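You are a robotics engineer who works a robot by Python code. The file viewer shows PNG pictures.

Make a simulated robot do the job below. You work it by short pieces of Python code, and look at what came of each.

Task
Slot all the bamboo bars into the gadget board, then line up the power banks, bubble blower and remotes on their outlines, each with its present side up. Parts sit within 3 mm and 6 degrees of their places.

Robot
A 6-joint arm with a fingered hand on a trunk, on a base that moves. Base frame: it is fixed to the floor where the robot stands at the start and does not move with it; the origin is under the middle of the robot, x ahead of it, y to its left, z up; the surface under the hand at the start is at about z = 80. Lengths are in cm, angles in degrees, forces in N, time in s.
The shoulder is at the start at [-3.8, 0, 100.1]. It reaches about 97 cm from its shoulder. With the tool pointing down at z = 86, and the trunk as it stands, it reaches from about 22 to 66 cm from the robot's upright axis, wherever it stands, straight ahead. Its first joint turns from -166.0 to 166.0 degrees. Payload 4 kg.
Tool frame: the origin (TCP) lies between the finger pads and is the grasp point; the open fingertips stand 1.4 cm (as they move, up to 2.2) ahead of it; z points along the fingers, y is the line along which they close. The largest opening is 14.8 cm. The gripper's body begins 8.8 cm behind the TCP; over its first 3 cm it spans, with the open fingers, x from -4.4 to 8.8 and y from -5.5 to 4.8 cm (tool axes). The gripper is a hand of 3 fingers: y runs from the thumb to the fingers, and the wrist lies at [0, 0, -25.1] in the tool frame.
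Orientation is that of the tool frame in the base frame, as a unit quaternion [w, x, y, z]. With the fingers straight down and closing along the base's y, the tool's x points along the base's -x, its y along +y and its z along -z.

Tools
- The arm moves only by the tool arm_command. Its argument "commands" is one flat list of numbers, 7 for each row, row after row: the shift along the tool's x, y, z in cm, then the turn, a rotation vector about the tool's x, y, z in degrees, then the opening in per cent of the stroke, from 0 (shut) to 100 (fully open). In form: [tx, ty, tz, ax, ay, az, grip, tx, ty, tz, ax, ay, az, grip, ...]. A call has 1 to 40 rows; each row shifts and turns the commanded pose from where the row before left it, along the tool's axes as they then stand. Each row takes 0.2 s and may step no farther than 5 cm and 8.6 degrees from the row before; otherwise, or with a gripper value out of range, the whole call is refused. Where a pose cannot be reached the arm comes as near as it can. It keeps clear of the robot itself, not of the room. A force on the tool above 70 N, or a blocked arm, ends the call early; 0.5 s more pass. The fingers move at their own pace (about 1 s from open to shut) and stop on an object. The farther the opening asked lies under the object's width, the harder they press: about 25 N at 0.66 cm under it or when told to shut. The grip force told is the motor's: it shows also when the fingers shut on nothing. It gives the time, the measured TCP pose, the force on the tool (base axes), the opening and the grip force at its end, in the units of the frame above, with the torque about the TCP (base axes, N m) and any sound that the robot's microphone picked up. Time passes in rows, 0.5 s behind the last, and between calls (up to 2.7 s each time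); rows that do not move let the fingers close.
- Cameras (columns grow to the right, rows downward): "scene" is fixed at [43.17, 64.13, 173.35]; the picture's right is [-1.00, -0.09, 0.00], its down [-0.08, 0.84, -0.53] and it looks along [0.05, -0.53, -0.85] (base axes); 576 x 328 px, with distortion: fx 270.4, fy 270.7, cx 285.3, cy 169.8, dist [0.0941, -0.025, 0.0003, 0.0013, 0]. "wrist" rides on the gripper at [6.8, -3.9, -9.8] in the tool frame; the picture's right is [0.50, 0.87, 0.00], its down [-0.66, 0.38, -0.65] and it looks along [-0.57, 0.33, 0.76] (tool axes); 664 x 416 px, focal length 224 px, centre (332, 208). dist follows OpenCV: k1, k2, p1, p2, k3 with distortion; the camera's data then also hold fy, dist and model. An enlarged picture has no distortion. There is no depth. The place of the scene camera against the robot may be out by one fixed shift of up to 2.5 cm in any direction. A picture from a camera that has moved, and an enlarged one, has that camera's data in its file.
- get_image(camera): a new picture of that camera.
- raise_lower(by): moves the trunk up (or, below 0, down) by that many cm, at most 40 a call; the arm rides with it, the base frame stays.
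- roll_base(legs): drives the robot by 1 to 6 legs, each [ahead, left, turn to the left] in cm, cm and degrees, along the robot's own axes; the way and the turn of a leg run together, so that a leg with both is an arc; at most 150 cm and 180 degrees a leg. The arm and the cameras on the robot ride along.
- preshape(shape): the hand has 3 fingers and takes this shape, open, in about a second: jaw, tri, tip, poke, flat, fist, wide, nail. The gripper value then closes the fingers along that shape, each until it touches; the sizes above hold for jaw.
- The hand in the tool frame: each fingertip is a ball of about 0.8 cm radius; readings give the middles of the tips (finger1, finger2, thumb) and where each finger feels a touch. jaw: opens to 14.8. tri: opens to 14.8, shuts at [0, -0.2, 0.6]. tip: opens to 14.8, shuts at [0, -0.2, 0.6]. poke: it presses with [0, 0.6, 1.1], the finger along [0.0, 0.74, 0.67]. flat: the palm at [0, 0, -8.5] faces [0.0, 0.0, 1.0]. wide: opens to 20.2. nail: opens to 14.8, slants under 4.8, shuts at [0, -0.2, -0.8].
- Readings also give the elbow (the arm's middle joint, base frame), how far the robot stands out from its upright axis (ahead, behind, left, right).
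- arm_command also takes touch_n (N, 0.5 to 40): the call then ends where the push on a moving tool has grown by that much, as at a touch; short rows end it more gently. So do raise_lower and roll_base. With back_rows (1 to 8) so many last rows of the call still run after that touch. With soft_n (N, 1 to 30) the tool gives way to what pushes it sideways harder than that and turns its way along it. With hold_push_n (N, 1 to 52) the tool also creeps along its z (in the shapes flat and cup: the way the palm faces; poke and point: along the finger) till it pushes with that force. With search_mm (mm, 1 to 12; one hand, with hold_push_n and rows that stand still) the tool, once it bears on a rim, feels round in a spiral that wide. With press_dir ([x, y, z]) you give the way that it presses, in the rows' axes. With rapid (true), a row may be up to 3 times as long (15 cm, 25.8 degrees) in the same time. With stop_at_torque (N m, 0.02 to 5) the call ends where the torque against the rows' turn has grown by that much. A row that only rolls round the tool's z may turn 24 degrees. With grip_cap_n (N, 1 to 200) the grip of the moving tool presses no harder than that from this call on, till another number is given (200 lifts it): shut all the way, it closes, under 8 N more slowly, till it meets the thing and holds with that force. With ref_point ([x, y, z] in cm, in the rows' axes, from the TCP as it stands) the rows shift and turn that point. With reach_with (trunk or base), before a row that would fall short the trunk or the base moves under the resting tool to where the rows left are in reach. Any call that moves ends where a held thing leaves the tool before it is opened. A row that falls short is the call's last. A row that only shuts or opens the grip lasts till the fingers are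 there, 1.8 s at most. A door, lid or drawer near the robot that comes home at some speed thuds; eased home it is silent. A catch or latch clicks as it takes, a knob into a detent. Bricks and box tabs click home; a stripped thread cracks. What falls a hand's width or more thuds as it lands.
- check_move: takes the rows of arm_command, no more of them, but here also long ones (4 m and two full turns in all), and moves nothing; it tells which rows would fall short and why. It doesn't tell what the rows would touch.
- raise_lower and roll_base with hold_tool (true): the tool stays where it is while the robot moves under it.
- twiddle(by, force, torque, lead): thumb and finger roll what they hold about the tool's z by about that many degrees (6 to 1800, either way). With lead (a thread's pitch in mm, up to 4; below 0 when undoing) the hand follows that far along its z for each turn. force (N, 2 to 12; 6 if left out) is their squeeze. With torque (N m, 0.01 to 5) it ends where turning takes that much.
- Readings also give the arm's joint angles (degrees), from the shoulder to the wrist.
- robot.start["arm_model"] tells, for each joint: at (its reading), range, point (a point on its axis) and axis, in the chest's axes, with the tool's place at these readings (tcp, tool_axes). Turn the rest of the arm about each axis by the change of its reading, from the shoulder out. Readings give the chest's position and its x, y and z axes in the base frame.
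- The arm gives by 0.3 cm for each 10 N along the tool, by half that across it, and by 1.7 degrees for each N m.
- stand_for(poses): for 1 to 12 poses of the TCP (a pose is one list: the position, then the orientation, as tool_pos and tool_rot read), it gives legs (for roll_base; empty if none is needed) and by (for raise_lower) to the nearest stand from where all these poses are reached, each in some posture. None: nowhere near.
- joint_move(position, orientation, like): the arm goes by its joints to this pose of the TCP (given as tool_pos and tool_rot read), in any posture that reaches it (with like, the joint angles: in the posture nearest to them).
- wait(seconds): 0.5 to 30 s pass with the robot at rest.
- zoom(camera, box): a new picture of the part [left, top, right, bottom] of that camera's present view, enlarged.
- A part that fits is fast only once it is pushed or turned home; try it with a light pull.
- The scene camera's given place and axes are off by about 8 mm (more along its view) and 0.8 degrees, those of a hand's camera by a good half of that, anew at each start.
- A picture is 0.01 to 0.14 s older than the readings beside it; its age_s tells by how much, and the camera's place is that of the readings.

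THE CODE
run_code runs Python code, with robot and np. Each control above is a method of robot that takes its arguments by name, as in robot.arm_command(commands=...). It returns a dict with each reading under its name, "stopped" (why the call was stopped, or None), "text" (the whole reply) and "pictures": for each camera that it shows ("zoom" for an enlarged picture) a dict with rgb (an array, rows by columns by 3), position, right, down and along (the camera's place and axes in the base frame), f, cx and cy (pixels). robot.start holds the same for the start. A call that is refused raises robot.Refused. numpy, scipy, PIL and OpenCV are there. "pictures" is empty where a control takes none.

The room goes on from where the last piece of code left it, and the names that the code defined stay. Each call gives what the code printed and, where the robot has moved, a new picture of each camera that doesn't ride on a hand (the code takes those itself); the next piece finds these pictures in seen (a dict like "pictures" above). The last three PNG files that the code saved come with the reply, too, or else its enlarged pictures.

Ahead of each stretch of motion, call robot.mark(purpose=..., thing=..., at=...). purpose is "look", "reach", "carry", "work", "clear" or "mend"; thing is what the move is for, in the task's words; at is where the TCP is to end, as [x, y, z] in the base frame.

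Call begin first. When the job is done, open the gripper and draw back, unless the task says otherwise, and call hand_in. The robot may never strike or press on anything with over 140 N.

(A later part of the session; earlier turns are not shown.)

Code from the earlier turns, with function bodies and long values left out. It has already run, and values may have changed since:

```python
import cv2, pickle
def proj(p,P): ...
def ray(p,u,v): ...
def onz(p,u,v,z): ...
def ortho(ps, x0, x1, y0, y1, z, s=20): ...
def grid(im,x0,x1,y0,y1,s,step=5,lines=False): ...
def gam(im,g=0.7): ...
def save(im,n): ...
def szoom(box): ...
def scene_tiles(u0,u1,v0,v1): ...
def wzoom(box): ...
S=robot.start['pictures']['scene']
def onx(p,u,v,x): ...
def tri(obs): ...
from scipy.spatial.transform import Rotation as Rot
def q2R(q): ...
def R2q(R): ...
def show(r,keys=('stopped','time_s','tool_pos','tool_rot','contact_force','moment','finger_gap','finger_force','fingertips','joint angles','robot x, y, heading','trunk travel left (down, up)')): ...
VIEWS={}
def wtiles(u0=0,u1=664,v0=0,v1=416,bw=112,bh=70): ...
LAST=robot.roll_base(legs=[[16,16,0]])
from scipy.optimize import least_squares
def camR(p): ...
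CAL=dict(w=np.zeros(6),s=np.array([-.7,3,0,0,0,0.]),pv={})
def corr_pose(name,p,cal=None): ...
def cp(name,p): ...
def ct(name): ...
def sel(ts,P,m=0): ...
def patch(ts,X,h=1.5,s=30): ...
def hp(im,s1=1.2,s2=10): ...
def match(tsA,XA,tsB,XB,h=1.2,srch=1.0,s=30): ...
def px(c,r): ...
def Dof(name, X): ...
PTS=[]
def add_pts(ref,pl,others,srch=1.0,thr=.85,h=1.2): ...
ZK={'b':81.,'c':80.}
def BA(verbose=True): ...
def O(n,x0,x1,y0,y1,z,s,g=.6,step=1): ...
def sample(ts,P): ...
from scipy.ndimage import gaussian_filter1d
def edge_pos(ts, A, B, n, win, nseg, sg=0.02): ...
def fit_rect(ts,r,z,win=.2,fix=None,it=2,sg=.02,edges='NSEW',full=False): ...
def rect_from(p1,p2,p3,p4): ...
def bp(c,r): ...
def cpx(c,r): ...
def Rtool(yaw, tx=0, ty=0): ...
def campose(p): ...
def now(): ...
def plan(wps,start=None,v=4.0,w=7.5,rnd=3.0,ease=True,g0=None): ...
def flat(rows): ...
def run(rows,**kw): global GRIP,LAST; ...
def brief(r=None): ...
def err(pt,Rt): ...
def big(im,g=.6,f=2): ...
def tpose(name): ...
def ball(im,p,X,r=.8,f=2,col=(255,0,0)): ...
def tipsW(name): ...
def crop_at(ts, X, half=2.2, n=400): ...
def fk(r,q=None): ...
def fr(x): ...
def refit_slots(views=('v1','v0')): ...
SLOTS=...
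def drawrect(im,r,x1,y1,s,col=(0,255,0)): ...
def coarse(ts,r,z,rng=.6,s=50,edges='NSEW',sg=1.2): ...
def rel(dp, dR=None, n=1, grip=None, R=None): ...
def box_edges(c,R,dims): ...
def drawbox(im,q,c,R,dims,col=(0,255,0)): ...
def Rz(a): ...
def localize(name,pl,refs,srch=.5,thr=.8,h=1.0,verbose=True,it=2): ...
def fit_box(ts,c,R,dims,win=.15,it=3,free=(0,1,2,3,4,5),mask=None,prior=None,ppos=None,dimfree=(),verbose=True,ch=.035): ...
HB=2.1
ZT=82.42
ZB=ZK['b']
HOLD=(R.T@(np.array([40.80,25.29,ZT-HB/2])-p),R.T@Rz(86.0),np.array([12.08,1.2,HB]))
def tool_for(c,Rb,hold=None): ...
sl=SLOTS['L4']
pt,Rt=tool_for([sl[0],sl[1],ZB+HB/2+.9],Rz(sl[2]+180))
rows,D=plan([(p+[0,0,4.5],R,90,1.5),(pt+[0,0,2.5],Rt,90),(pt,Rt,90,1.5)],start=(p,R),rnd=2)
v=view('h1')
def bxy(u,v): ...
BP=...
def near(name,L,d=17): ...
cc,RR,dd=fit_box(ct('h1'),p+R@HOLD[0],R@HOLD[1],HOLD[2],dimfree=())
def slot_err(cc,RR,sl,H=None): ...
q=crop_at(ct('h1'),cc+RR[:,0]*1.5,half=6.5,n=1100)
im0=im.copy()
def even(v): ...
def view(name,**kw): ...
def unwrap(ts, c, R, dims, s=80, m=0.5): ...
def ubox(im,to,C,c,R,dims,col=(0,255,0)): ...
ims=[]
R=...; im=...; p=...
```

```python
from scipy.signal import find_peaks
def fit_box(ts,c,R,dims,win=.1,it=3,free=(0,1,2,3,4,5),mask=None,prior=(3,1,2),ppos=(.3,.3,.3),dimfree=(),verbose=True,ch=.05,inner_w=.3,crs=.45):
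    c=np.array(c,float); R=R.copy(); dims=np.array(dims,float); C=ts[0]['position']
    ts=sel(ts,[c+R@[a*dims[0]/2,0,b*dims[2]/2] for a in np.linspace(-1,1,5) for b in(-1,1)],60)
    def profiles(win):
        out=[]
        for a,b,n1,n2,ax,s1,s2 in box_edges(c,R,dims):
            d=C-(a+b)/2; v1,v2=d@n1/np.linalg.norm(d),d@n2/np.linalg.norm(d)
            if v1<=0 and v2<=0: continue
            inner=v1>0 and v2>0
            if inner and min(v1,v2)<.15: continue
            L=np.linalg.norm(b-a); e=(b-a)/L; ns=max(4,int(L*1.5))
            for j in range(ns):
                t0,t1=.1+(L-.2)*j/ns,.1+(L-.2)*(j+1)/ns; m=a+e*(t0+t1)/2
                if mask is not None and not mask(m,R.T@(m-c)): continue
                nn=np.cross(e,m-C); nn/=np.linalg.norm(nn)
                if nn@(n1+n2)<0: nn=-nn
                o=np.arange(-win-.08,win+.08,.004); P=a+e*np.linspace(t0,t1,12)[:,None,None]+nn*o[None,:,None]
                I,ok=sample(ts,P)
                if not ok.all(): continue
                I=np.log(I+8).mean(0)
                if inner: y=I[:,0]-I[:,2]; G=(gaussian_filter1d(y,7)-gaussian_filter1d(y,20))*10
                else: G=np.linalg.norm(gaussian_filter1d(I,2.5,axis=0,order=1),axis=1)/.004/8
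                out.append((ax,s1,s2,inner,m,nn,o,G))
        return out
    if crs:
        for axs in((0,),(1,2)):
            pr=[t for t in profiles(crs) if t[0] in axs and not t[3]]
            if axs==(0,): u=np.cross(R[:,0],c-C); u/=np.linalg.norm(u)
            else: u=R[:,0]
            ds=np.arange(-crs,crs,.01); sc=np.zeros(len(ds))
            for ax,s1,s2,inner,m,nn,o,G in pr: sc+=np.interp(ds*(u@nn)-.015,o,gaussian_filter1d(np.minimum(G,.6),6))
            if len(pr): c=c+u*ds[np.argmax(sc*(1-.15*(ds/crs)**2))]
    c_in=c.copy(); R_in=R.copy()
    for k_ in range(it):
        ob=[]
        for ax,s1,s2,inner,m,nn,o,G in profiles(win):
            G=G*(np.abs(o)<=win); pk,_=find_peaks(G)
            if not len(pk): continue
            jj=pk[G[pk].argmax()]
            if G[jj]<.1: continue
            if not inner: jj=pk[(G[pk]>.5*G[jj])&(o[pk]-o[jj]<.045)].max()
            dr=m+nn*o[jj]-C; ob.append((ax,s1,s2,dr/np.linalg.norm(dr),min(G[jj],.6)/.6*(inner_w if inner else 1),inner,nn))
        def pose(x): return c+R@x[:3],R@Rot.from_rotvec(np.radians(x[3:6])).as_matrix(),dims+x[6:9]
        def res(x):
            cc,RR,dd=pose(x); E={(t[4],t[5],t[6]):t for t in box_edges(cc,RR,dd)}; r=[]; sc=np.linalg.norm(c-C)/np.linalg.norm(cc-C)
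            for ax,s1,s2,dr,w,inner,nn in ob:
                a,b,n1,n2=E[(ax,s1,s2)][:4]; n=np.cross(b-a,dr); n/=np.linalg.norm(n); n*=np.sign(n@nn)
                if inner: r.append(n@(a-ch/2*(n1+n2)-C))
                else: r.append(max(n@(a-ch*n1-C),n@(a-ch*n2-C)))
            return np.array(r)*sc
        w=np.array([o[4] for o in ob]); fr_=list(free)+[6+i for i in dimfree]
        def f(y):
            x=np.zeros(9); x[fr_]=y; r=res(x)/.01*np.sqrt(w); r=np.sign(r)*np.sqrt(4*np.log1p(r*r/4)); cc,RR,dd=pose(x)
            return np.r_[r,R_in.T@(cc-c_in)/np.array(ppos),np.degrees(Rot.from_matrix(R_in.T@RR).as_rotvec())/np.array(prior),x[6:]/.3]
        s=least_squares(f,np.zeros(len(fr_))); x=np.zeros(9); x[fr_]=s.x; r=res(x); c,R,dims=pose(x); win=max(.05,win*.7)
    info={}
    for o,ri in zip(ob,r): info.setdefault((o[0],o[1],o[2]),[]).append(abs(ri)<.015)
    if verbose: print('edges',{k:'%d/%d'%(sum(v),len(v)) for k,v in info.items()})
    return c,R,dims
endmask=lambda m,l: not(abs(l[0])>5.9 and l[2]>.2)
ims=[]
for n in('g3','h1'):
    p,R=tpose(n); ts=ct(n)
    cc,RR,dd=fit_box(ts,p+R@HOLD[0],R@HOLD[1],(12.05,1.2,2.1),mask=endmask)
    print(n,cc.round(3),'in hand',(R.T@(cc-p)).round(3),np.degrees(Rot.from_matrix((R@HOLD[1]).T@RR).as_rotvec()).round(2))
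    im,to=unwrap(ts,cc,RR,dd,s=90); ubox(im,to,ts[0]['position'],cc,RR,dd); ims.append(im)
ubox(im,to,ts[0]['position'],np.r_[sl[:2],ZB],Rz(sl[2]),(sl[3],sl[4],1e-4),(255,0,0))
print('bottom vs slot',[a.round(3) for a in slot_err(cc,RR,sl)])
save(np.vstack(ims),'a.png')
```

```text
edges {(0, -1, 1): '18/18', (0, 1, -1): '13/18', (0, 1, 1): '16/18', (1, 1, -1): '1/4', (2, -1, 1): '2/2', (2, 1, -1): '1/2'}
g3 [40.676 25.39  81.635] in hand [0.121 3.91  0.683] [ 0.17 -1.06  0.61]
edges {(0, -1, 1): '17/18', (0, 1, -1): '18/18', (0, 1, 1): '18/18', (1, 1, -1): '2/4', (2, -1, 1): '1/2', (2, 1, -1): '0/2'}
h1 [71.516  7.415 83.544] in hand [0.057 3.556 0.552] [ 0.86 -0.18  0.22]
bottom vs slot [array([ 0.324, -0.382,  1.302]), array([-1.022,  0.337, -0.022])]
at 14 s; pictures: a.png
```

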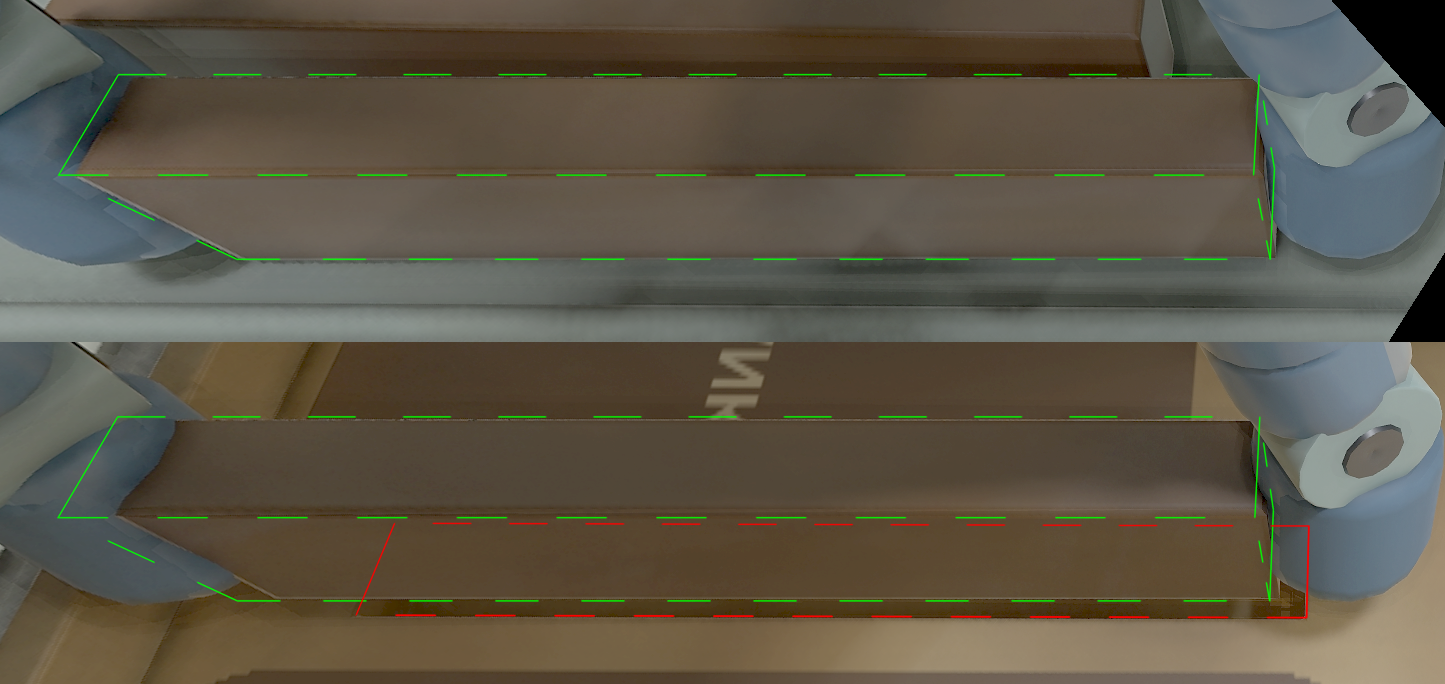

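```python
ims=[]
p,R=tpose('g3'); ts=ct('g3')
cc,RR,dd=fit_box(ts,[40.8,25.31,ZT-1.05],Rz(85.98),(12.05,1.22,2.13),mask=endmask,free=(0,1,2,5),dimfree=(1,2),crs=0,ch=.035,inner_w=1)
print(cc.round(3),dd.round(3),cc[2]+dd[2]/2,(R.T@(cc-p)).round(3)); DL=dd.copy(); H0=(R.T@(cc-p),R.T@RR)
im,to=unwrap(ts,cc,RR,dd,s=90); ubox(im,to,ts[0]['position'],cc,RR,dd); ims.append(im)
p,R=tpose('h1'); ts=ct('h1')
for df in((),(1,2)):
    cc,RR,dd=fit_box(ts,p+R@(H0[0]+[0,-.2,.08]),R@H0[1],DL,mask=endmask,dimfree=df,prior=(2 if not df else .3,.3,2),ch=.035,crs=0,inner_w=1)
    print(cc.round(3),dd.round(3),'in hand',(R.T@(cc-p)).round(3),np.degrees(Rot.from_matrix((R@H0[1]).T@RR).as_rotvec()).round(2))
    im,to=unwrap(ts,cc,RR,dd,s=90); ubox(im,to,ts[0]['position'],cc,RR,dd); ims.append(im)
    ubox(im,to,ts[0]['position'],np.r_[sl[:2],ZB],Rz(sl[2]),(sl[3],sl[4],1e-4),(255,0,0))
    print('bottom vs slot',[a.round(3) for a in slot_err(cc,RR,sl,dd[2])])
save(np.vstack(ims),'a.png')
```

```text
edges {(0, -1, 1): '18/18', (0, 1, -1): '12/18', (0, 1, 1): '16/18', (1, 1, -1): '2/4', (2, -1, 1): '2/2', (2, 1, -1): '0/2'}
[40.759 25.374 81.474] [12.05   1.212  2.126] 82.5368276864965 [0.11  4.015 0.832]
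edges {(0, -1, 1): '18/18', (0, 1, -1): '18/18', (0, 1, 1): '18/18', (1, 1, -1): '3/4', (2, -1, 1): '0/2', (2, 1, -1): '0/2'}
[71.433  7.552 83.282] [12.05   1.212  2.126] in hand [0.147 3.722 0.794] [ 1.05 -0.46  0.35]
bottom vs slot [array([ 0.227, -0.255,  1.028]), array([-1.209,  0.611,  0.15 ])]
edges {(0, -1, 1): '15/18', (0, 1, -1): '18/18', (0, 1, 1): '18/18', (1, 1, -1): '2/4', (2, -1, 1): '1/2', (2, 1, -1): '0/2'}
[71.576  7.646 83.07 ] [12.05   1.226  2.239] in hand [0.009 3.854 0.989] [ 0.05 -0.01  0.1 ]
bottom vs slot [array([ 0.372, -0.133,  0.759]), array([-0.212,  0.16 , -0.101])]
at 14 s; pictures: a.png
```

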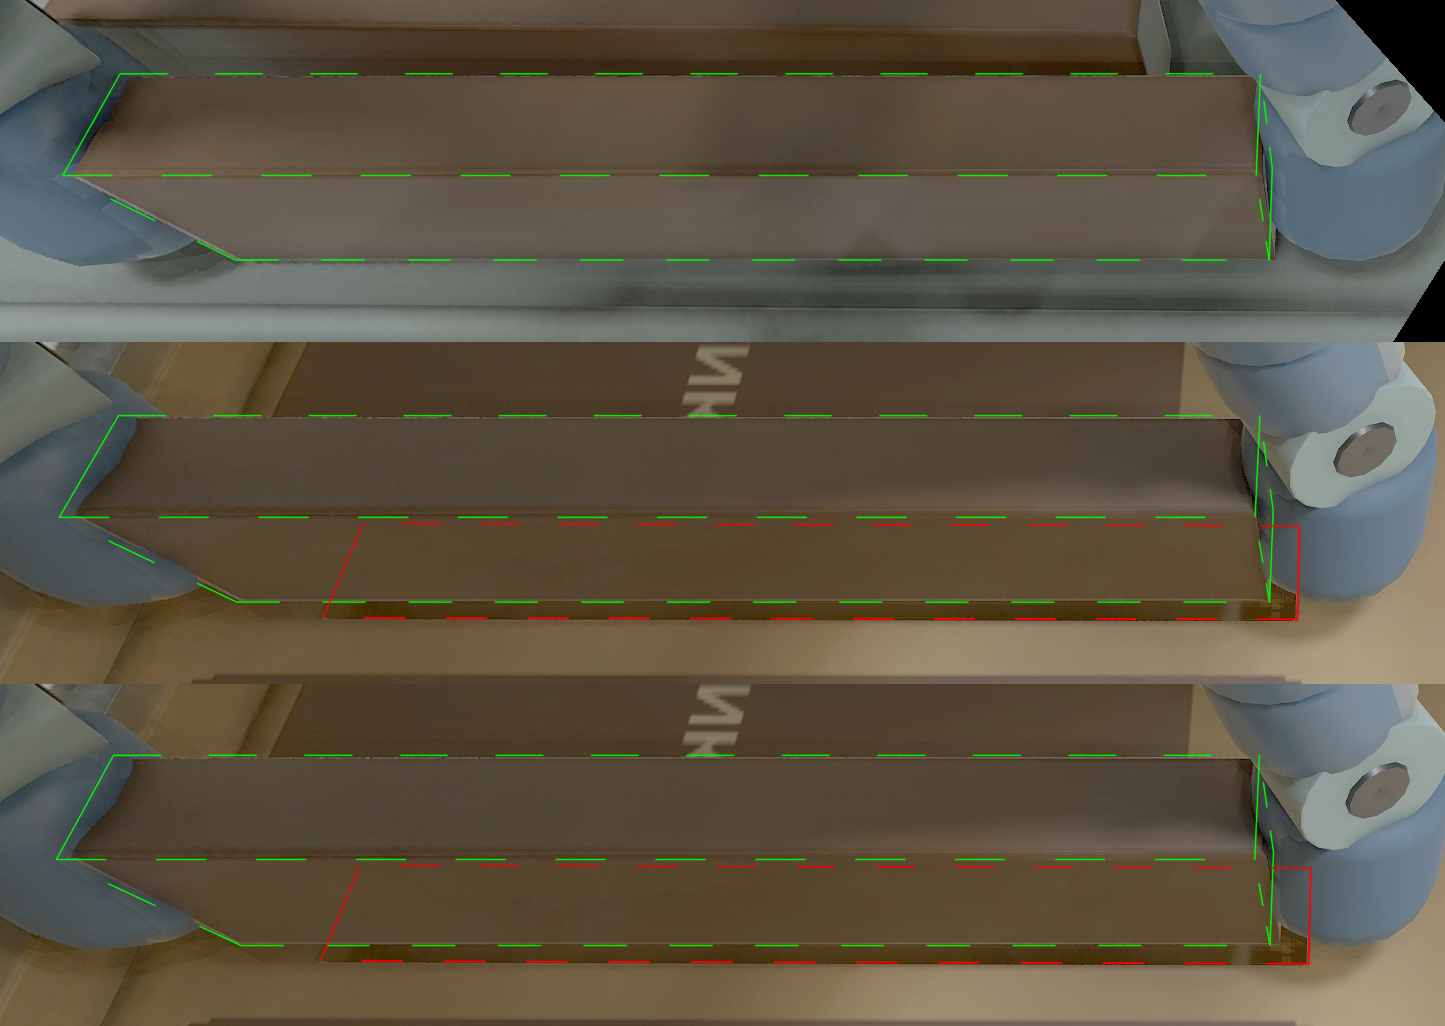

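```python
ims=[]
for n,dh in(('g3',0),('h1',np.array([0,-.2,.08]))):
    p,R=tpose(n); ts=ct(n); c=p+R@(H0[0]+dh); Rb=R@H0[1]; row=[]
    for sx in(-1,1):
        X=c+Rb@[sx*6.025,.6,-1.06]; q=crop_at(ts,X,half=.9,n=450); im=gam(q['rgb'],.4).copy(); uv,_=proj(q,X); cv2.drawMarker(im,(225,225),(0,255,0),cv2.MARKER_CROSS,8); row.append(im)
    ims.append(np.hstack(row))
save(np.vstack(ims),'a.png')
uv,_=proj(cp('s0',S),cc); sz=szoom([int(uv[0])-48,int(uv[1])-27,int(uv[0])+48,int(uv[1])+27]); save(big(sz['rgb'],.5),'b.png')
```

```text
at 14 s; pictures: a.png, b.png
```

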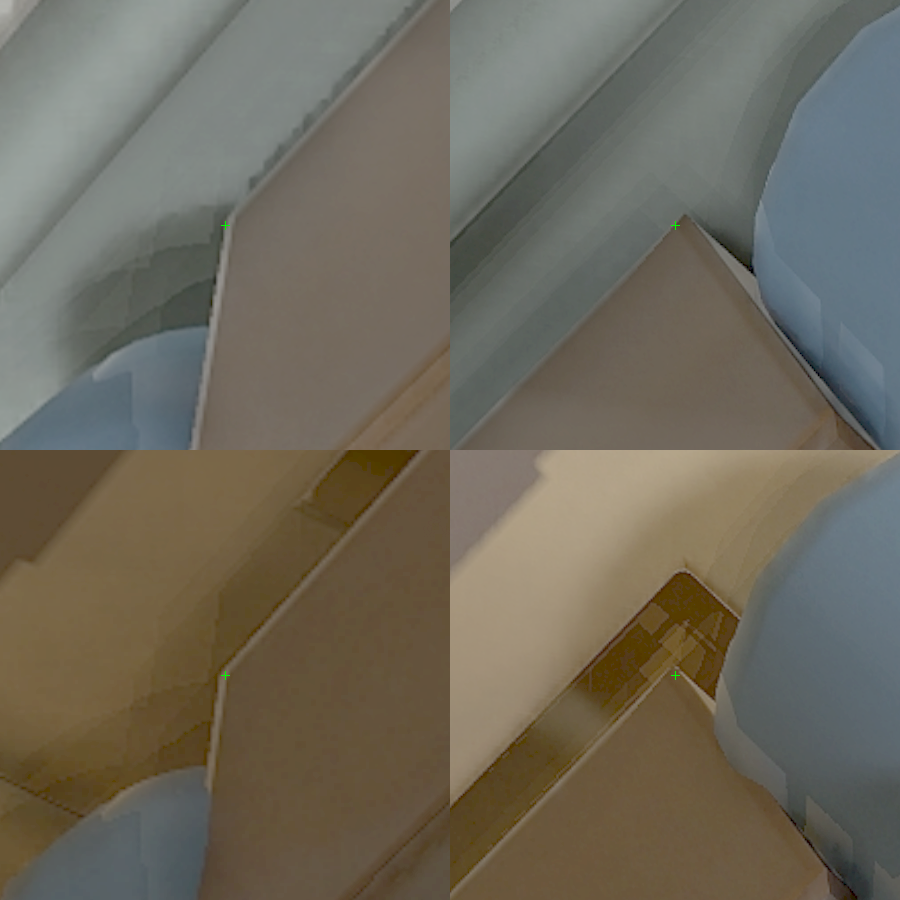

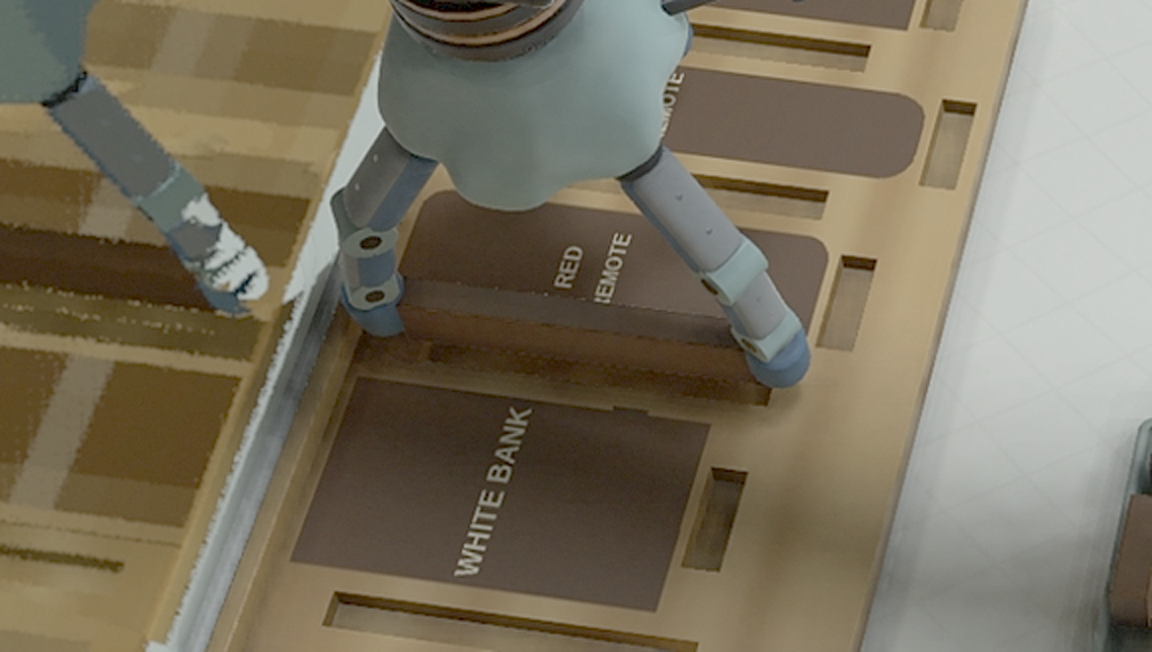

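```python
def edge3d(C,d1,d2,L,up,slope=0.):
    # two rays, ends L apart, (P2-P1).up = slope*L
    def f(t): 
        v=d2*t[1]-d1*t[0]; return [np.linalg.norm(v)-L,v@up-slope*L]
    t=least_squares(f,[18,13]).x; return C+d1*t[0],C+d2*t[1]
res={}
for n,dh,px_ in(('g3',0,[(230,212),(235,214)]),('h1',np.array([0,-.2,.08]),[(221,220),(226,216)])):
    p,R=tpose(n); ts=ct(n); c=p+R@(H0[0]+dh); Rb=R@H0[1]; ds=[]
    for sx,u in zip((-1,1),px_):
        X=c+Rb@[sx*6.025,.6,-1.06]; q=crop_at(ts,X,half=.9,n=450); ds.append(ray(q,u[0]+.5,u[1]+.5))
    P1,P2=edge3d(ts[0]['position'],ds[0],ds[1],12.02,Rb[:,2]); res[n]=(P1,P2)
    print(n,P1.round(3),P2.round(3),'tool',(R.T@(P1-p)).round(3),(R.T@(P2-p)).round(3))
Rs=Rz(sl[2]); print([ (Rs.T@(P-np.r_[sl[:2],ZB])).round(3) for P in res['h1']])
# slot corners in the same pictures
p,R=tpose('h1'); ts=ct('h1'); c=p+R@(H0[0]+[0,-.2,.08]); Rb=R@H0[1]
for sx,u in zip((-1,1),[(301,52),(233,116)]):
    q=crop_at(ts,c+Rb@[sx*6.025,.6,-1.06],half=.9,n=450); print('slot corner',(Rs.T@(onz(q,u[0],u[1],ZB)-np.r_[sl[:2],ZB])).round(3))
```

```text
g3 [39.726 19.496 80.427] [40.575 31.486 80.427] tool [-5.829  3.531  1.93 ] [6.191 3.563 1.974]
h1 [77.377  6.578 82.127] [65.384  7.391 82.158] tool [-5.856  3.307  1.978] [6.164 3.322 2.024]
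[array([ 6.232, -0.824,  0.935]), array([-5.788, -0.779,  0.967])]
slot corner [ 6.086 -0.675  0.   ]
slot corner [-6.052 -0.677  0.   ]
at 14 s; pictures: none, as the robot has not moved
```

```python
def corr_rows(name,pivot,dpos,dyaw,drop1,drop2,step=.2,n1=2,dtilt=(0,0,0)):
    p,R=tpose(name); dR=Rot.from_rotvec(np.radians(np.array([0,0,dyaw])+dtilt)).as_matrix(); p1=pivot+dR@(p-pivot)+dpos+[0,0,-drop1]; R1=dR@R
    rows=rel(p1-p,np.array([0,0,dyaw])+dtilt,n1,R=R)
    if drop2>0: rows+=rel([0,0,-drop2],None,int(np.ceil(drop2/step)),R=R1)
    return rows,p1-[0,0,drop2],R1
P1,P2=res['h1']
rows,pe,Re=corr_rows('h1',(P1+P2)/2,Rs@[-.205,.195,0],.21,.45,1.4)
robot.mark(purpose='carry',thing='long bamboo bar',at=pe.round(1).tolist())
run(rows,touch_n=2.5); brief()
view('h2'); localize('h2',near('h2',BP),['v1','v0','s0'],thr=.85,h=.9)
p,R=tpose('h2'); print('track',(p-pe).round(3),np.degrees(Rot.from_matrix(R@Re.T).as_rotvec()).round(2),'moved',(p-tpose('h1')[0]).round(3))
HOLD=(H0[0]+[.05,-.22,.08],H0[1],DL); ts=ct('h2'); c=p+R@HOLD[0]; Rb=R@HOLD[1]
im,to=unwrap(ts,c,Rb,DL,s=90); ubox(im,to,ts[0]['position'],np.r_[sl[:2],ZB],Rz(sl[2]),(sl[3],sl[4],1e-4),(255,0,0)); save(im,'a.png')
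```

```text
t 15.6 stop stopped in row 7: the force on the tool changed by as much as was asked; the commanded pose now lies on the row's line, as far along as the tool got p [70.84  3.96 83.83] F [-0.4, -1.4, 1.6] M [0.07, -0.13, -0.02] gap 13.52 ff 0.1 tips [[6.46, 3.84, 0.59], [-6.62, 3.71, 0.51], [-0.03, -7.52, 0.57]] {'touch': [[6.05, 3.9, 0.47], [-6.11, 3.93, 0.54], None]}
h2 n 24 corr [ 0.288  0.2   -0.207  0.071 -0.102 -0.002] rms 0.011
track [-0.025 -0.007  0.911] [ 0.14 -0.36  0.24] moved [-0.206  0.201 -0.939]
at 16 s; pictures: scene, a.png
```

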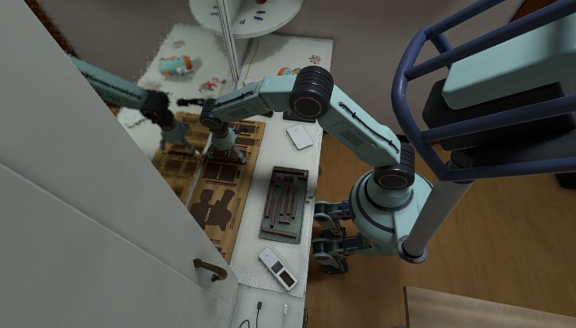

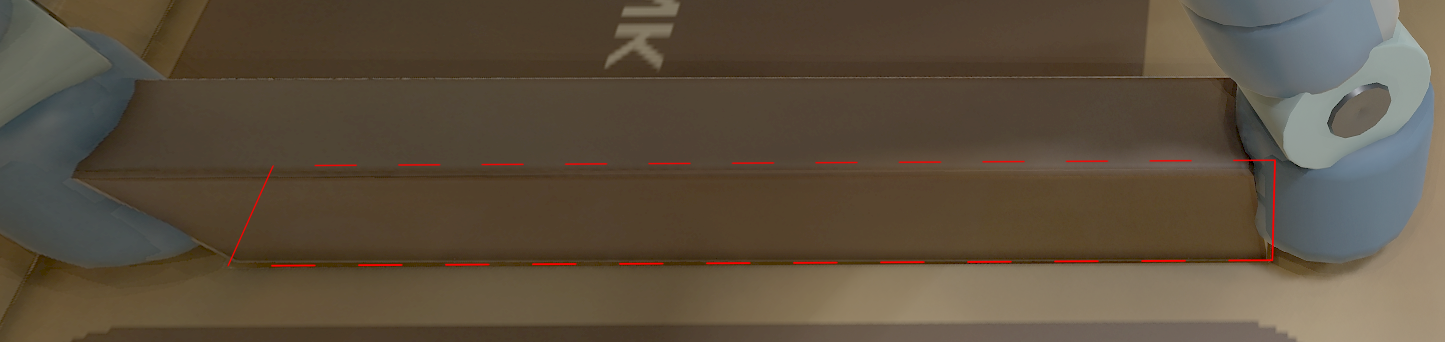

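```python
def corners_img(name,c,Rb,dims,sl=None,half=.7,n=560,side=1):
    ts=ct(name); row=[];qs=[]
    for sx in(-1,1):
        X=c+Rb@[sx*dims[0]/2,side*.6,-dims[2]/2]; q=crop_at(ts,X,half=half,n=n); im=gam(q['rgb'],.4).copy(); im=cv2.normalize(im,None,0,255,cv2.NORM_MINMAX); qs.append(q)
        if sl is not None:
            Rs=Rz(sl[2])
            for a in(-1,1):
                for b in(-1,1):
                    uv,_=proj(q,np.r_[sl[:2],ZB]+Rs@[a*sl[3]/2,b*sl[4]/2,0]); cv2.circle(im,tuple(int(t) for t in np.clip(uv,-5000,5000)),3,(255,0,0),1)
        row.append(im)
    return np.hstack(row),qs
im,qs=corners_img('h2',c,Rb,DL,sl); save(im,'a.png')
uv,_=proj(cp('s0',S),cc); sz=szoom([int(uv[0])-48,int(uv[1])-27,int(uv[0])+48,int(uv[1])+27]); save(big(sz['rgb'],.45),'b.png')
```

```text
at 16 s; pictures: a.png, b.png
```

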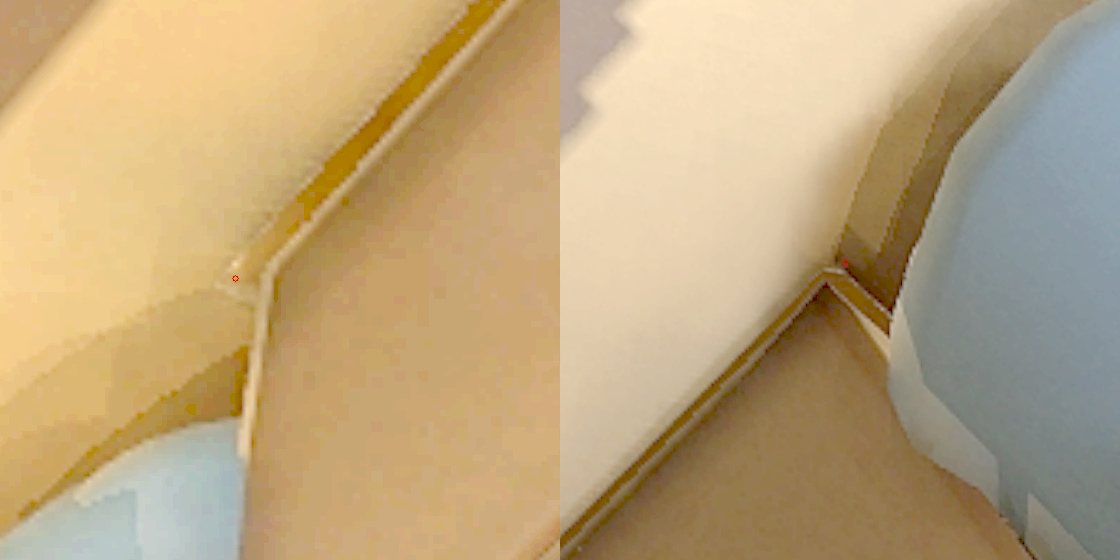

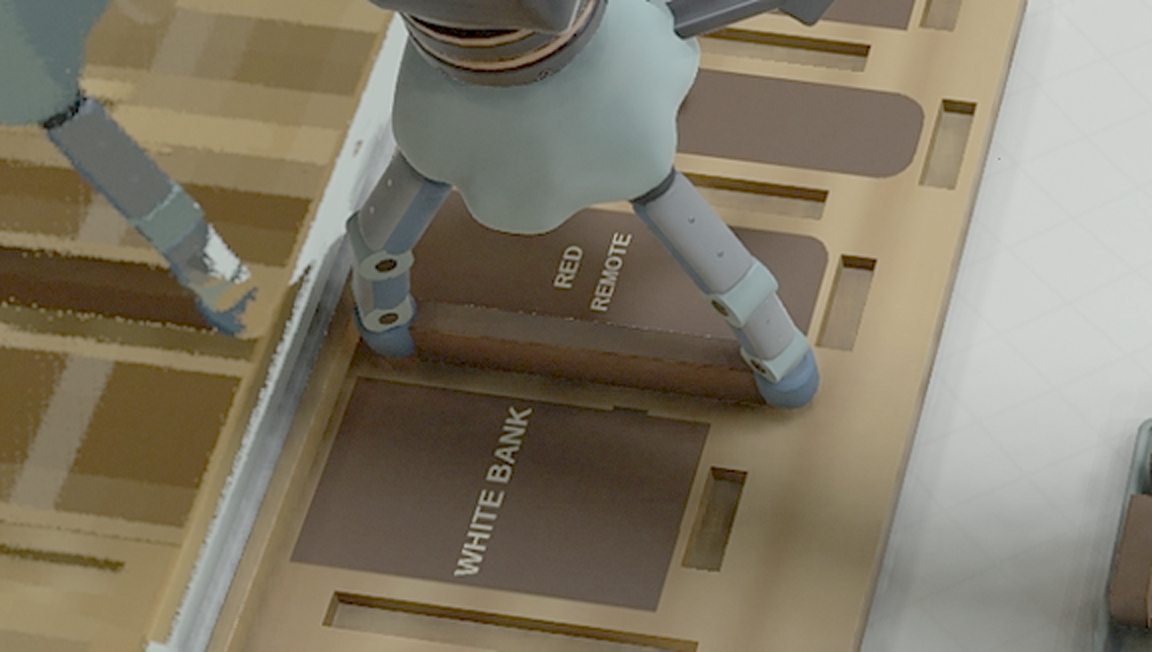

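```python
def gaps(qs,pix,sl):
    Rs=Rz(sl[2]); out=[]
    for q,(b,s_) in zip(qs,pix): out.append(Rs.T@(onz(q,*b,ZB)-onz(q,*s_,ZB)))
    return np.array(out)[:,:2].round(3)
print(gaps(qs,[((265,268),(222,283)),((266,283),(272,268))],sl))
piv=np.r_[sl[:2],ZB]-Rs[:,0]*3
rows,pe,Re=corr_rows('h2',piv,np.array([0,0,0.]),-.38,-.06,1.05,n1=1)
run(rows,touch_n=3); brief()
view('h3'); localize('h3',near('h3',BP),['v1','v0','s0'],thr=.85,h=.9)
p,R=tpose('h3'); print('track',(p-pe).round(3),np.degrees(Rot.from_matrix(R@Re.T).as_rotvec()).round(2),'moved',(p-tpose('h2')[0]).round(3))
ts=ct('h3'); c=p+R@HOLD[0]; Rb=R@HOLD[1]; print(c)
im,to=unwrap(ts,c,Rb,DL,s=90); ubox(im,to,ts[0]['position'],np.r_[sl[:2],ZB],Rz(sl[2]),(sl[3],sl[4],1e-4),(255,0,0)); save(im,'a.png')
```

```text
[[-0.116  0.059]
 [ 0.038  0.017]]
t 16.9 stop stopped in row 4: the force on the tool changed by as much as was asked; the commanded pose now lies on the row's line, as far along as the tool got p [70.91  4.09 83.92] F [-0.6, -0.1, 0.3] M [0.0, -0.05, -0.01] gap 13.29 ff 0.0 tips [[6.51, 3.67, 0.49], [-6.48, 3.75, 0.51], [-0.03, -7.52, 0.57]] {'touch': [[6.03, 3.65, 0.42], [-6.02, 3.86, 0.36], None]}
h3 n 24 corr [ 0.194  0.108 -0.32   0.003 -0.075  0.115] rms 0.014
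track [-0.005  0.057  0.955] [ 0.05  0.02 -0.11] moved [-0.03   0.037 -0.035]
[71.19824133  7.85198014 82.19433338]
at 17 s; pictures: scene, a.png
```

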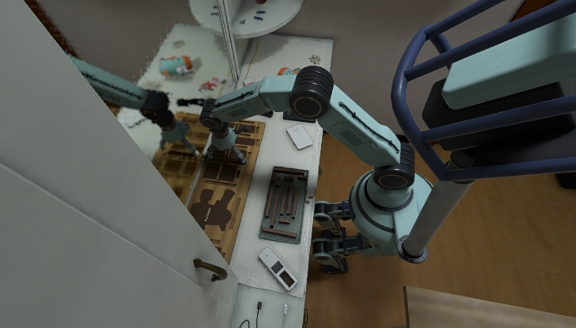

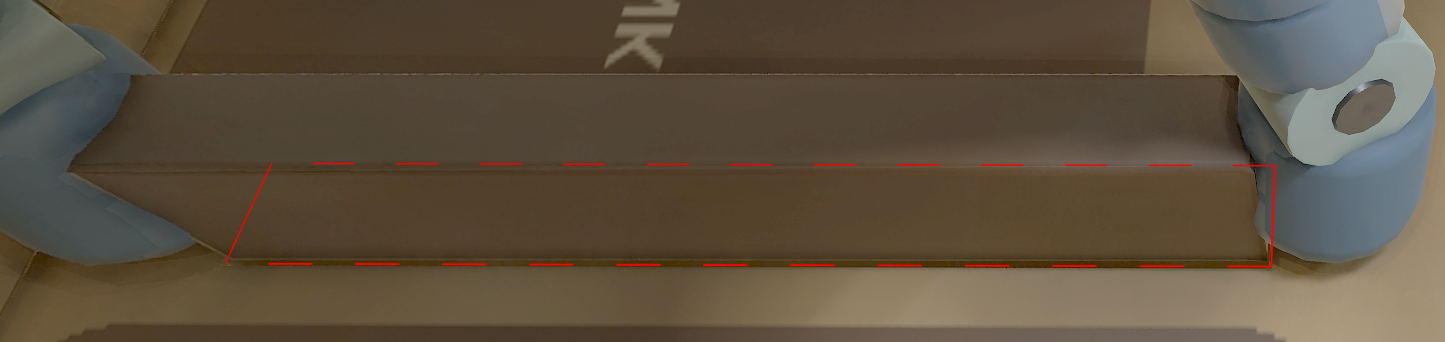

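```python
im,qs=corners_img('h3',c,Rb,DL,sl); save(im,'a.png')
# profile across the visible slot edge, on the board plane
import matplotlib; matplotlib.use('Agg')
```

```text
Traceback (most recent call last):
  File "code37", line 4, in <module>
    import matplotlib; matplotlib.use('Agg')
    ^^^^^^^^^^^^^^^^^
ModuleNotFoundError: No module named 'matplotlib'
at 17 s; pictures: a.png
```

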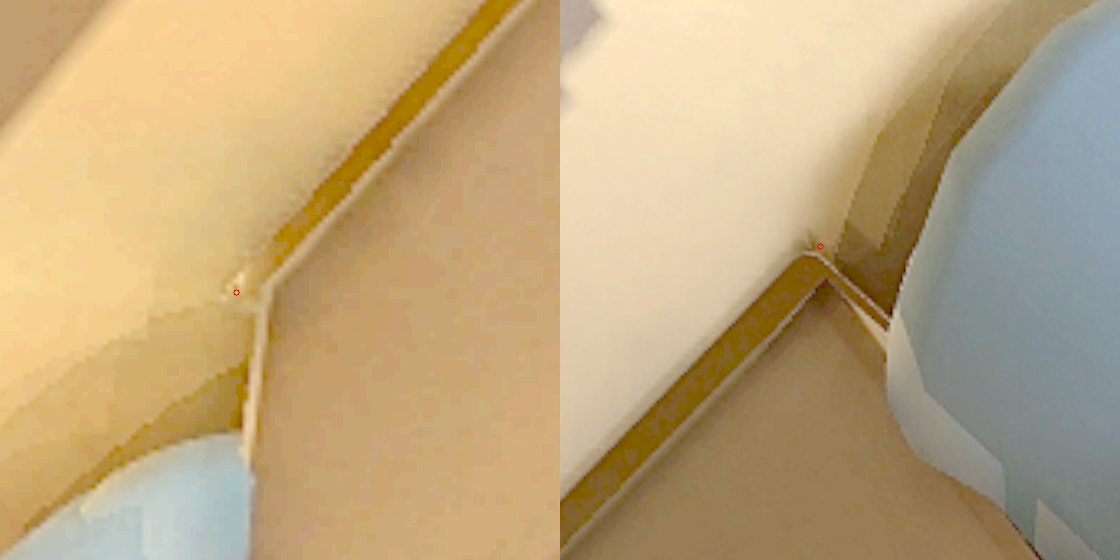

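```python
def prof(name,sl,u0,u1,v0,v1,z,dv=.01):
    Rs=Rz(sl[2]); u=np.linspace(u0,u1,30); v=np.arange(v0,v1,dv); I,ok=sample(ct(name),np.r_[sl[:2],z]+u[:,None,None]*Rs[:,0]+v[None,:,None]*Rs[:,1]); return v,I.mean(0)
for n in('h2','h3'):
  for u0,u1 in((-5,-4),(4,5)):
    v,I=prof(n,sl,u0,u1,-.74,-.46,ZB); print(n,u0,' '.join('%.2f:%d'%(a,b) for a,b in zip(v,I.sum(1))))
for v0 in(-.75,.55):
    v,I=prof('h3',SLOTS['L3'],-4,-2,v0,v0+.2,ZB); print(' '.join('%.2f:%d'%(a,b) for a,b in zip(v,I.sum(1))))
q=crop_at(ct('h3'),np.r_[SLOTS['L3'][:2],ZB]-Rs[:,0]*5.5,half=1.3,n=700); save(gam(q['rgb'],.5),'b.png')
```

```text
h2 -5 -0.74:128 -0.73:125 -0.72:116 -0.71:97 -0.70:89 -0.69:79 -0.68:30 -0.67:19 -0.66:22 -0.65:40 -0.64:33 -0.63:21 -0.62:19 -0.61:23 -0.60:25 -0.59:27 -0.58:28 -0.57:30 -0.56:33 -0.55:34 -0.54:37 -0.53:39 -0.52:40 -0.51:42 -0.50:43 -0.49:44 -0.48:45 -0.47:45
h2 4 -0.74:44 -0.73:42 -0.72:41 -0.71:38 -0.70:35 -0.69:35 -0.68:27 -0.67:20 -0.66:21 -0.65:22 -0.64:20 -0.63:20 -0.62:32 -0.61:43 -0.60:36 -0.59:26 -0.58:22 -0.57:23 -0.56:24 -0.55:25 -0.54:25 -0.53:26 -0.52:27 -0.51:27 -0.50:28 -0.49:29 -0.48:30 -0.47:31
h3 -5 -0.74:139 -0.73:135 -0.72:129 -0.71:110 -0.70:97 -0.69:90 -0.68:41 -0.67:20 -0.66:24 -0.65:24 -0.64:24 -0.63:25 -0.62:25 -0.61:25 -0.60:23 -0.59:41 -0.58:45 -0.57:32 -0.56:26 -0.55:31 -0.54:34 -0.53:35 -0.52:39 -0.51:43 -0.50:44 -0.49:46 -0.48:47 -0.47:47
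h3 4 -0.74:48 -0.73:46 -0.72:45 -0.71:42 -0.70:39 -0.69:39 -0.68:33 -0.67:22 -0.66:22 -0.65:23 -0.64:23 -0.63:22 -0.62:21 -0.61:28 -0.60:41 -0.59:36 -0.58:28 -0.57:24 -0.56:24 -0.55:26 -0.54:27 -0.53:28 -0.52:29 -0.51:29 -0.50:30 -0.49:31 -0.48:32 -0.47:33
-0.75:271 -0.74:271 -0.73:271 -0.72:270 -0.71:270 -0.70:270 -0.69:270 -0.68:257 -0.67:235 -0.66:209 -0.65:182 -0.64:118 -0.63:112 -0.62:114 -0.61:110 -0.60:106 -0.59:103 -0.58:99 -0.57:97 -0.56:94
0.55:168 0.56:165 0.57:161 0.58:158 0.59:157 0.60:156 0.61:154 0.62:153 0.63:152 0.64:149 0.65:143 0.66:160 0.67:185 0.68:201 0.69:211 0.70:218 0.71:220 0.72:220 0.73:219 0.74:218
at 17 s; pictures: b.png
```

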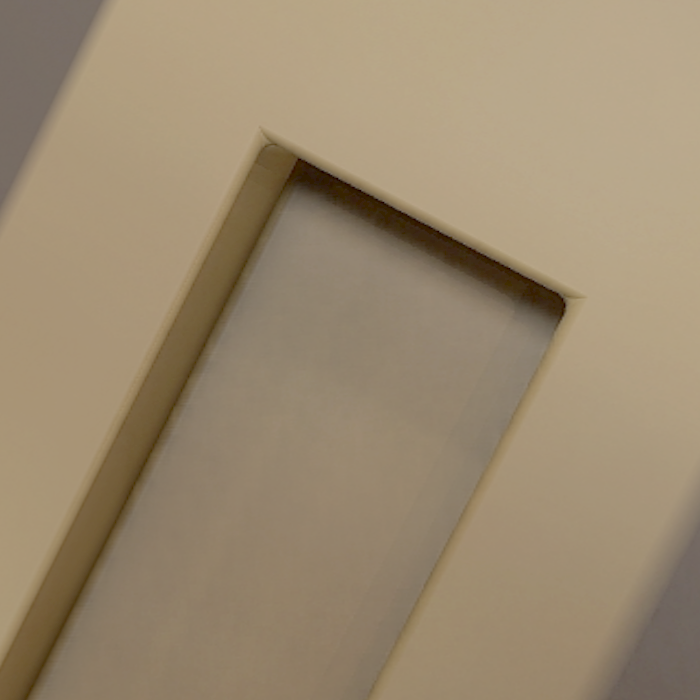

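```python
robot.mark(purpose='work',thing='long bamboo bar',at=(p-[0,0,.3]).round(1).tolist())
rows=rel(Rs@[0.01,-.03,-.3],None,3,R=R)+[[0]*6+[90]]*2
run(rows); print(LAST['text'])
view('h4'); localize('h4',near('h4',BP),['v1','v0','s0'],thr=.85,h=.9)
p,R=tpose('h4'); print(np.degrees(Rot.from_matrix(R@Re.T).as_rotvec()).round(2),'moved',(p-tpose('h3')[0]).round(3))
ts=ct('h4'); c=p+R@HOLD[0]; Rb=R@HOLD[1]; print(c)
im,to=unwrap(ts,c,Rb,DL,s=90); ubox(im,to,ts[0]['position'],np.r_[sl[:2],ZB],Rz(sl[2]),(sl[3],sl[4],1e-4),(255,0,0)); save(im,'a.png')
```

```text
time_s: 18.1
tool_pos: [70.9, 3.93, 83.82]
tool_rot: [-0.003, 0.033, 0.997, -0.064]
contact_force: [-0.9, -0.1, 5.7]
mean force: [0.12, 0.14, 4.75]
moment: [0.23, -0.02, 0.03]
finger_gap: 13.39
finger_force: 0.0
shape: jaw
fingertips: [[6.52, 3.68, 0.61], [-6.53, 3.77, 0.54], [-0.03, -7.52, 0.57]]
touch: [[6.19, 3.94, 0.55], [-6.14, 3.89, 0.64], -]
joint angles: [9.1, 32.4, 0.0, 80.0, -6.8, 56.0, -91.1]
elbow: [40.74, 12.39, 124.66]
joints allow a turn about the tool's z of: [260.0, -80.0]
trunk travel left (down, up): [-15.0, 16.7]
robot x, y, heading: [16.21, 15.99, -0.3]
stands out: [63.0, 31.6, 35.7, 26.0]
chest position: [9.38, 16.05, 100.55]
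chest axes: [[0.9807, 0.0008, -0.1957], [-0.0009, 1.0, 0.0], [0.1957, 0.0002, 0.9807]]
h4 n 24 corr [ 0.221  0.134 -0.127 -0.01  -0.021 -0.034] rms 0.01
[ 0.26 -0.04 -0.1 ] moved [ 0.017 -0.045 -0.031]
[71.21600776  7.8119123  82.17645328]
at 18 s; pictures: scene, a.png
```

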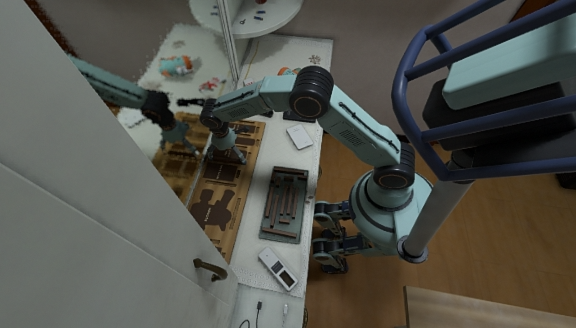

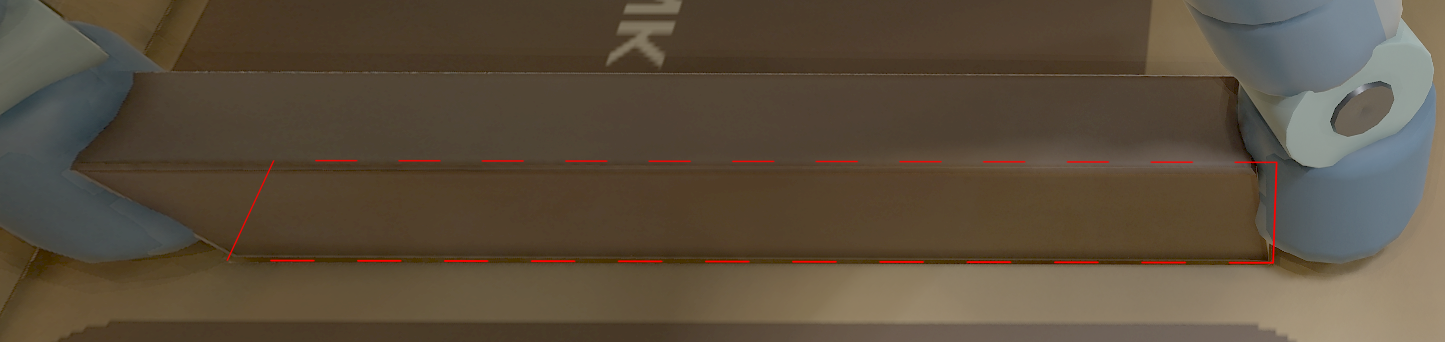

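```python
rows=rel(Rs@[0,-.16,.36],None,2,R=R)+[[0]*6+[92.3]]
run(rows); brief()
view('h5'); localize('h5',near('h5',BP),['v1','v0','s0'],thr=.85,h=.9)
p,R=tpose('h5'); print(np.degrees(Rot.from_matrix(R@Re.T).as_rotvec()).round(2),'moved',(p-tpose('h4')[0]).round(3))
ts=ct('h5'); c=p+R@HOLD[0]; Rb=R@HOLD[1]; print(c)
im,to=unwrap(ts,c,Rb,DL,s=90); ubox(im,to,ts[0]['position'],np.r_[sl[:2],ZB],Rz(sl[2]),(sl[3],sl[4],1e-4),(255,0,0)); save(im,'a.png')
im,qs=corners_img('h5',c,Rb,DL,sl); save(im,'b.png')
```

```text
t 18.8 stop None p [70.9   3.76 83.86] F [0.9, 0.4, -0.1] M [0.0, 0.01, 0.04] gap 13.63 ff 0.0 tips [[6.52, 3.77, 0.59], [-6.53, 3.77, 0.54], [0.01, -7.55, 0.62]] {'touch': [[6.04, 3.82, 0.29], [-5.94, 3.84, 0.35], None]}
h5 n 24 corr [ 0.21   0.247 -0.183  0.036 -0.042 -0.003] rms 0.008
[ 0.07  0.05 -0.11] moved [-0.015 -0.152  0.107]
[71.19957643  7.65559869 82.27119209]
at 19 s; pictures: scene, a.png, b.png
```

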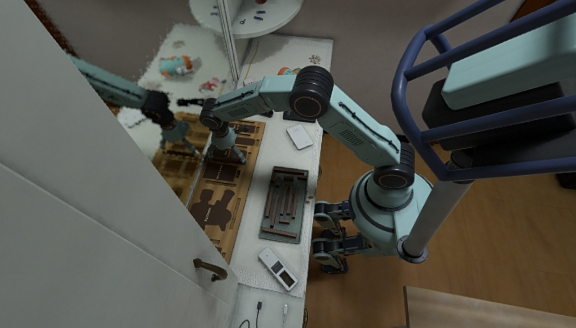

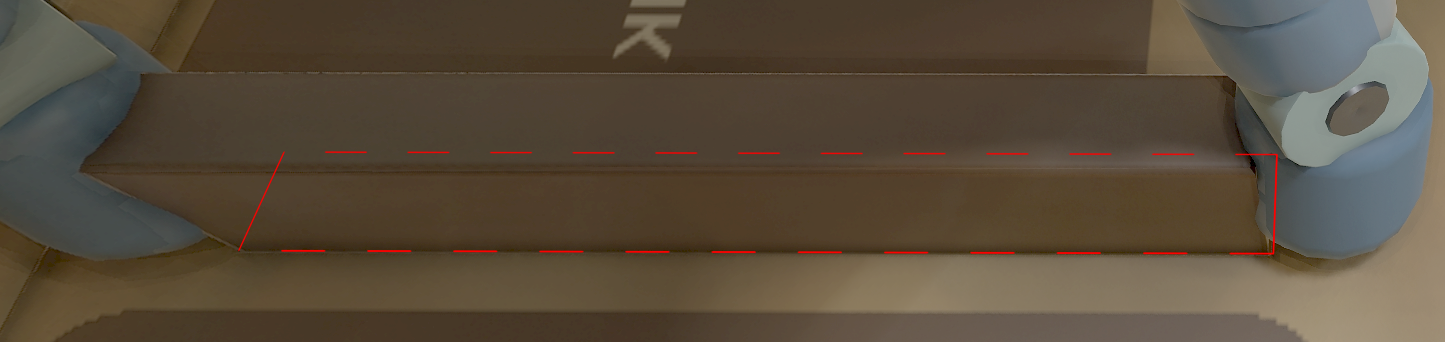

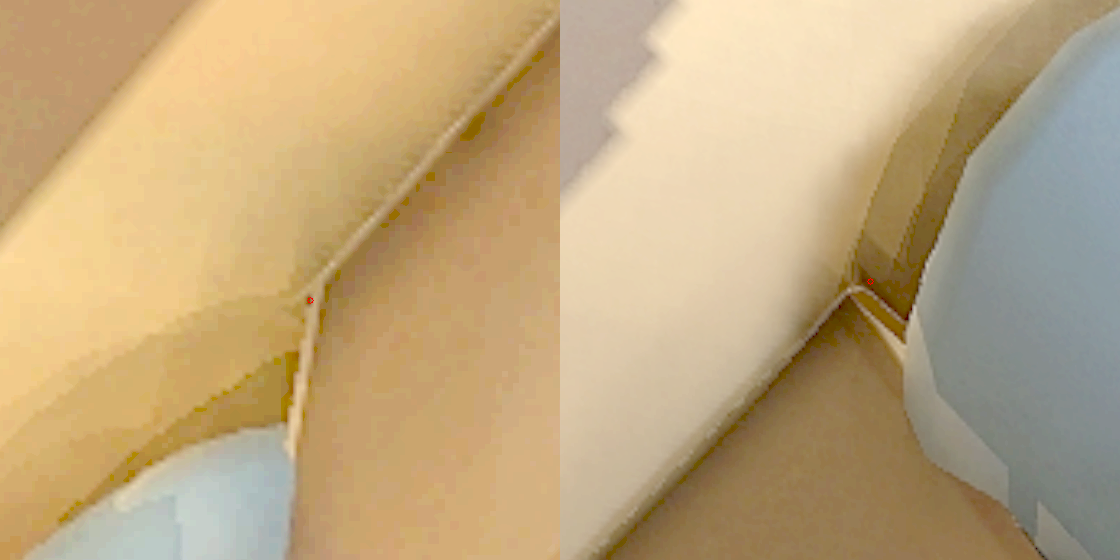

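```python
rows=rel(Rs@[0.01,-.02,0],None,1,R=R)+[[0]*6+[94.7]]
run(rows); brief()
view('h6'); localize('h6',near('h6',BP),['v1','v0','s0'],thr=.85,h=.9)
p,R=tpose('h6'); print(np.degrees(Rot.from_matrix(R@Re.T).as_rotvec()).round(2),'moved',(p-tpose('h5')[0]).round(3))
ts=ct('h6'); c=p+R@HOLD[0]; Rb=R@HOLD[1]; print(c)
im,to=unwrap(ts,c,Rb,DL,s=90); ubox(im,to,ts[0]['position'],np.r_[sl[:2],ZB],Rz(sl[2]),(sl[3],sl[4],1e-4),(255,0,0)); save(im,'a.png')
im,qs=corners_img('h6',c,Rb,DL,sl); save(im,'b.png')
```

```text
t 19.7 stop None p [70.9   3.76 83.87] F [-0.4, 0.7, 0.0] M [-0.01, -0.03, 0.01] gap 14.0 ff 0.0 tips [[6.59, 3.87, 0.7], [-6.65, 3.89, 0.76], [0.08, -7.75, 0.6]] {'touch': [[5.94, 3.94, 0.29], [-6.09, 3.91, 0.38], None]}
h6 n 24 corr [ 0.201  0.241 -0.166 -0.027 -0.072  0.024] rms 0.008
[-0.05 -0.01 -0.11] moved [ 0.001 -0.017  0.029]
[71.20128684  7.63589957 82.29263282]
at 20 s; pictures: scene, a.png, b.png
```

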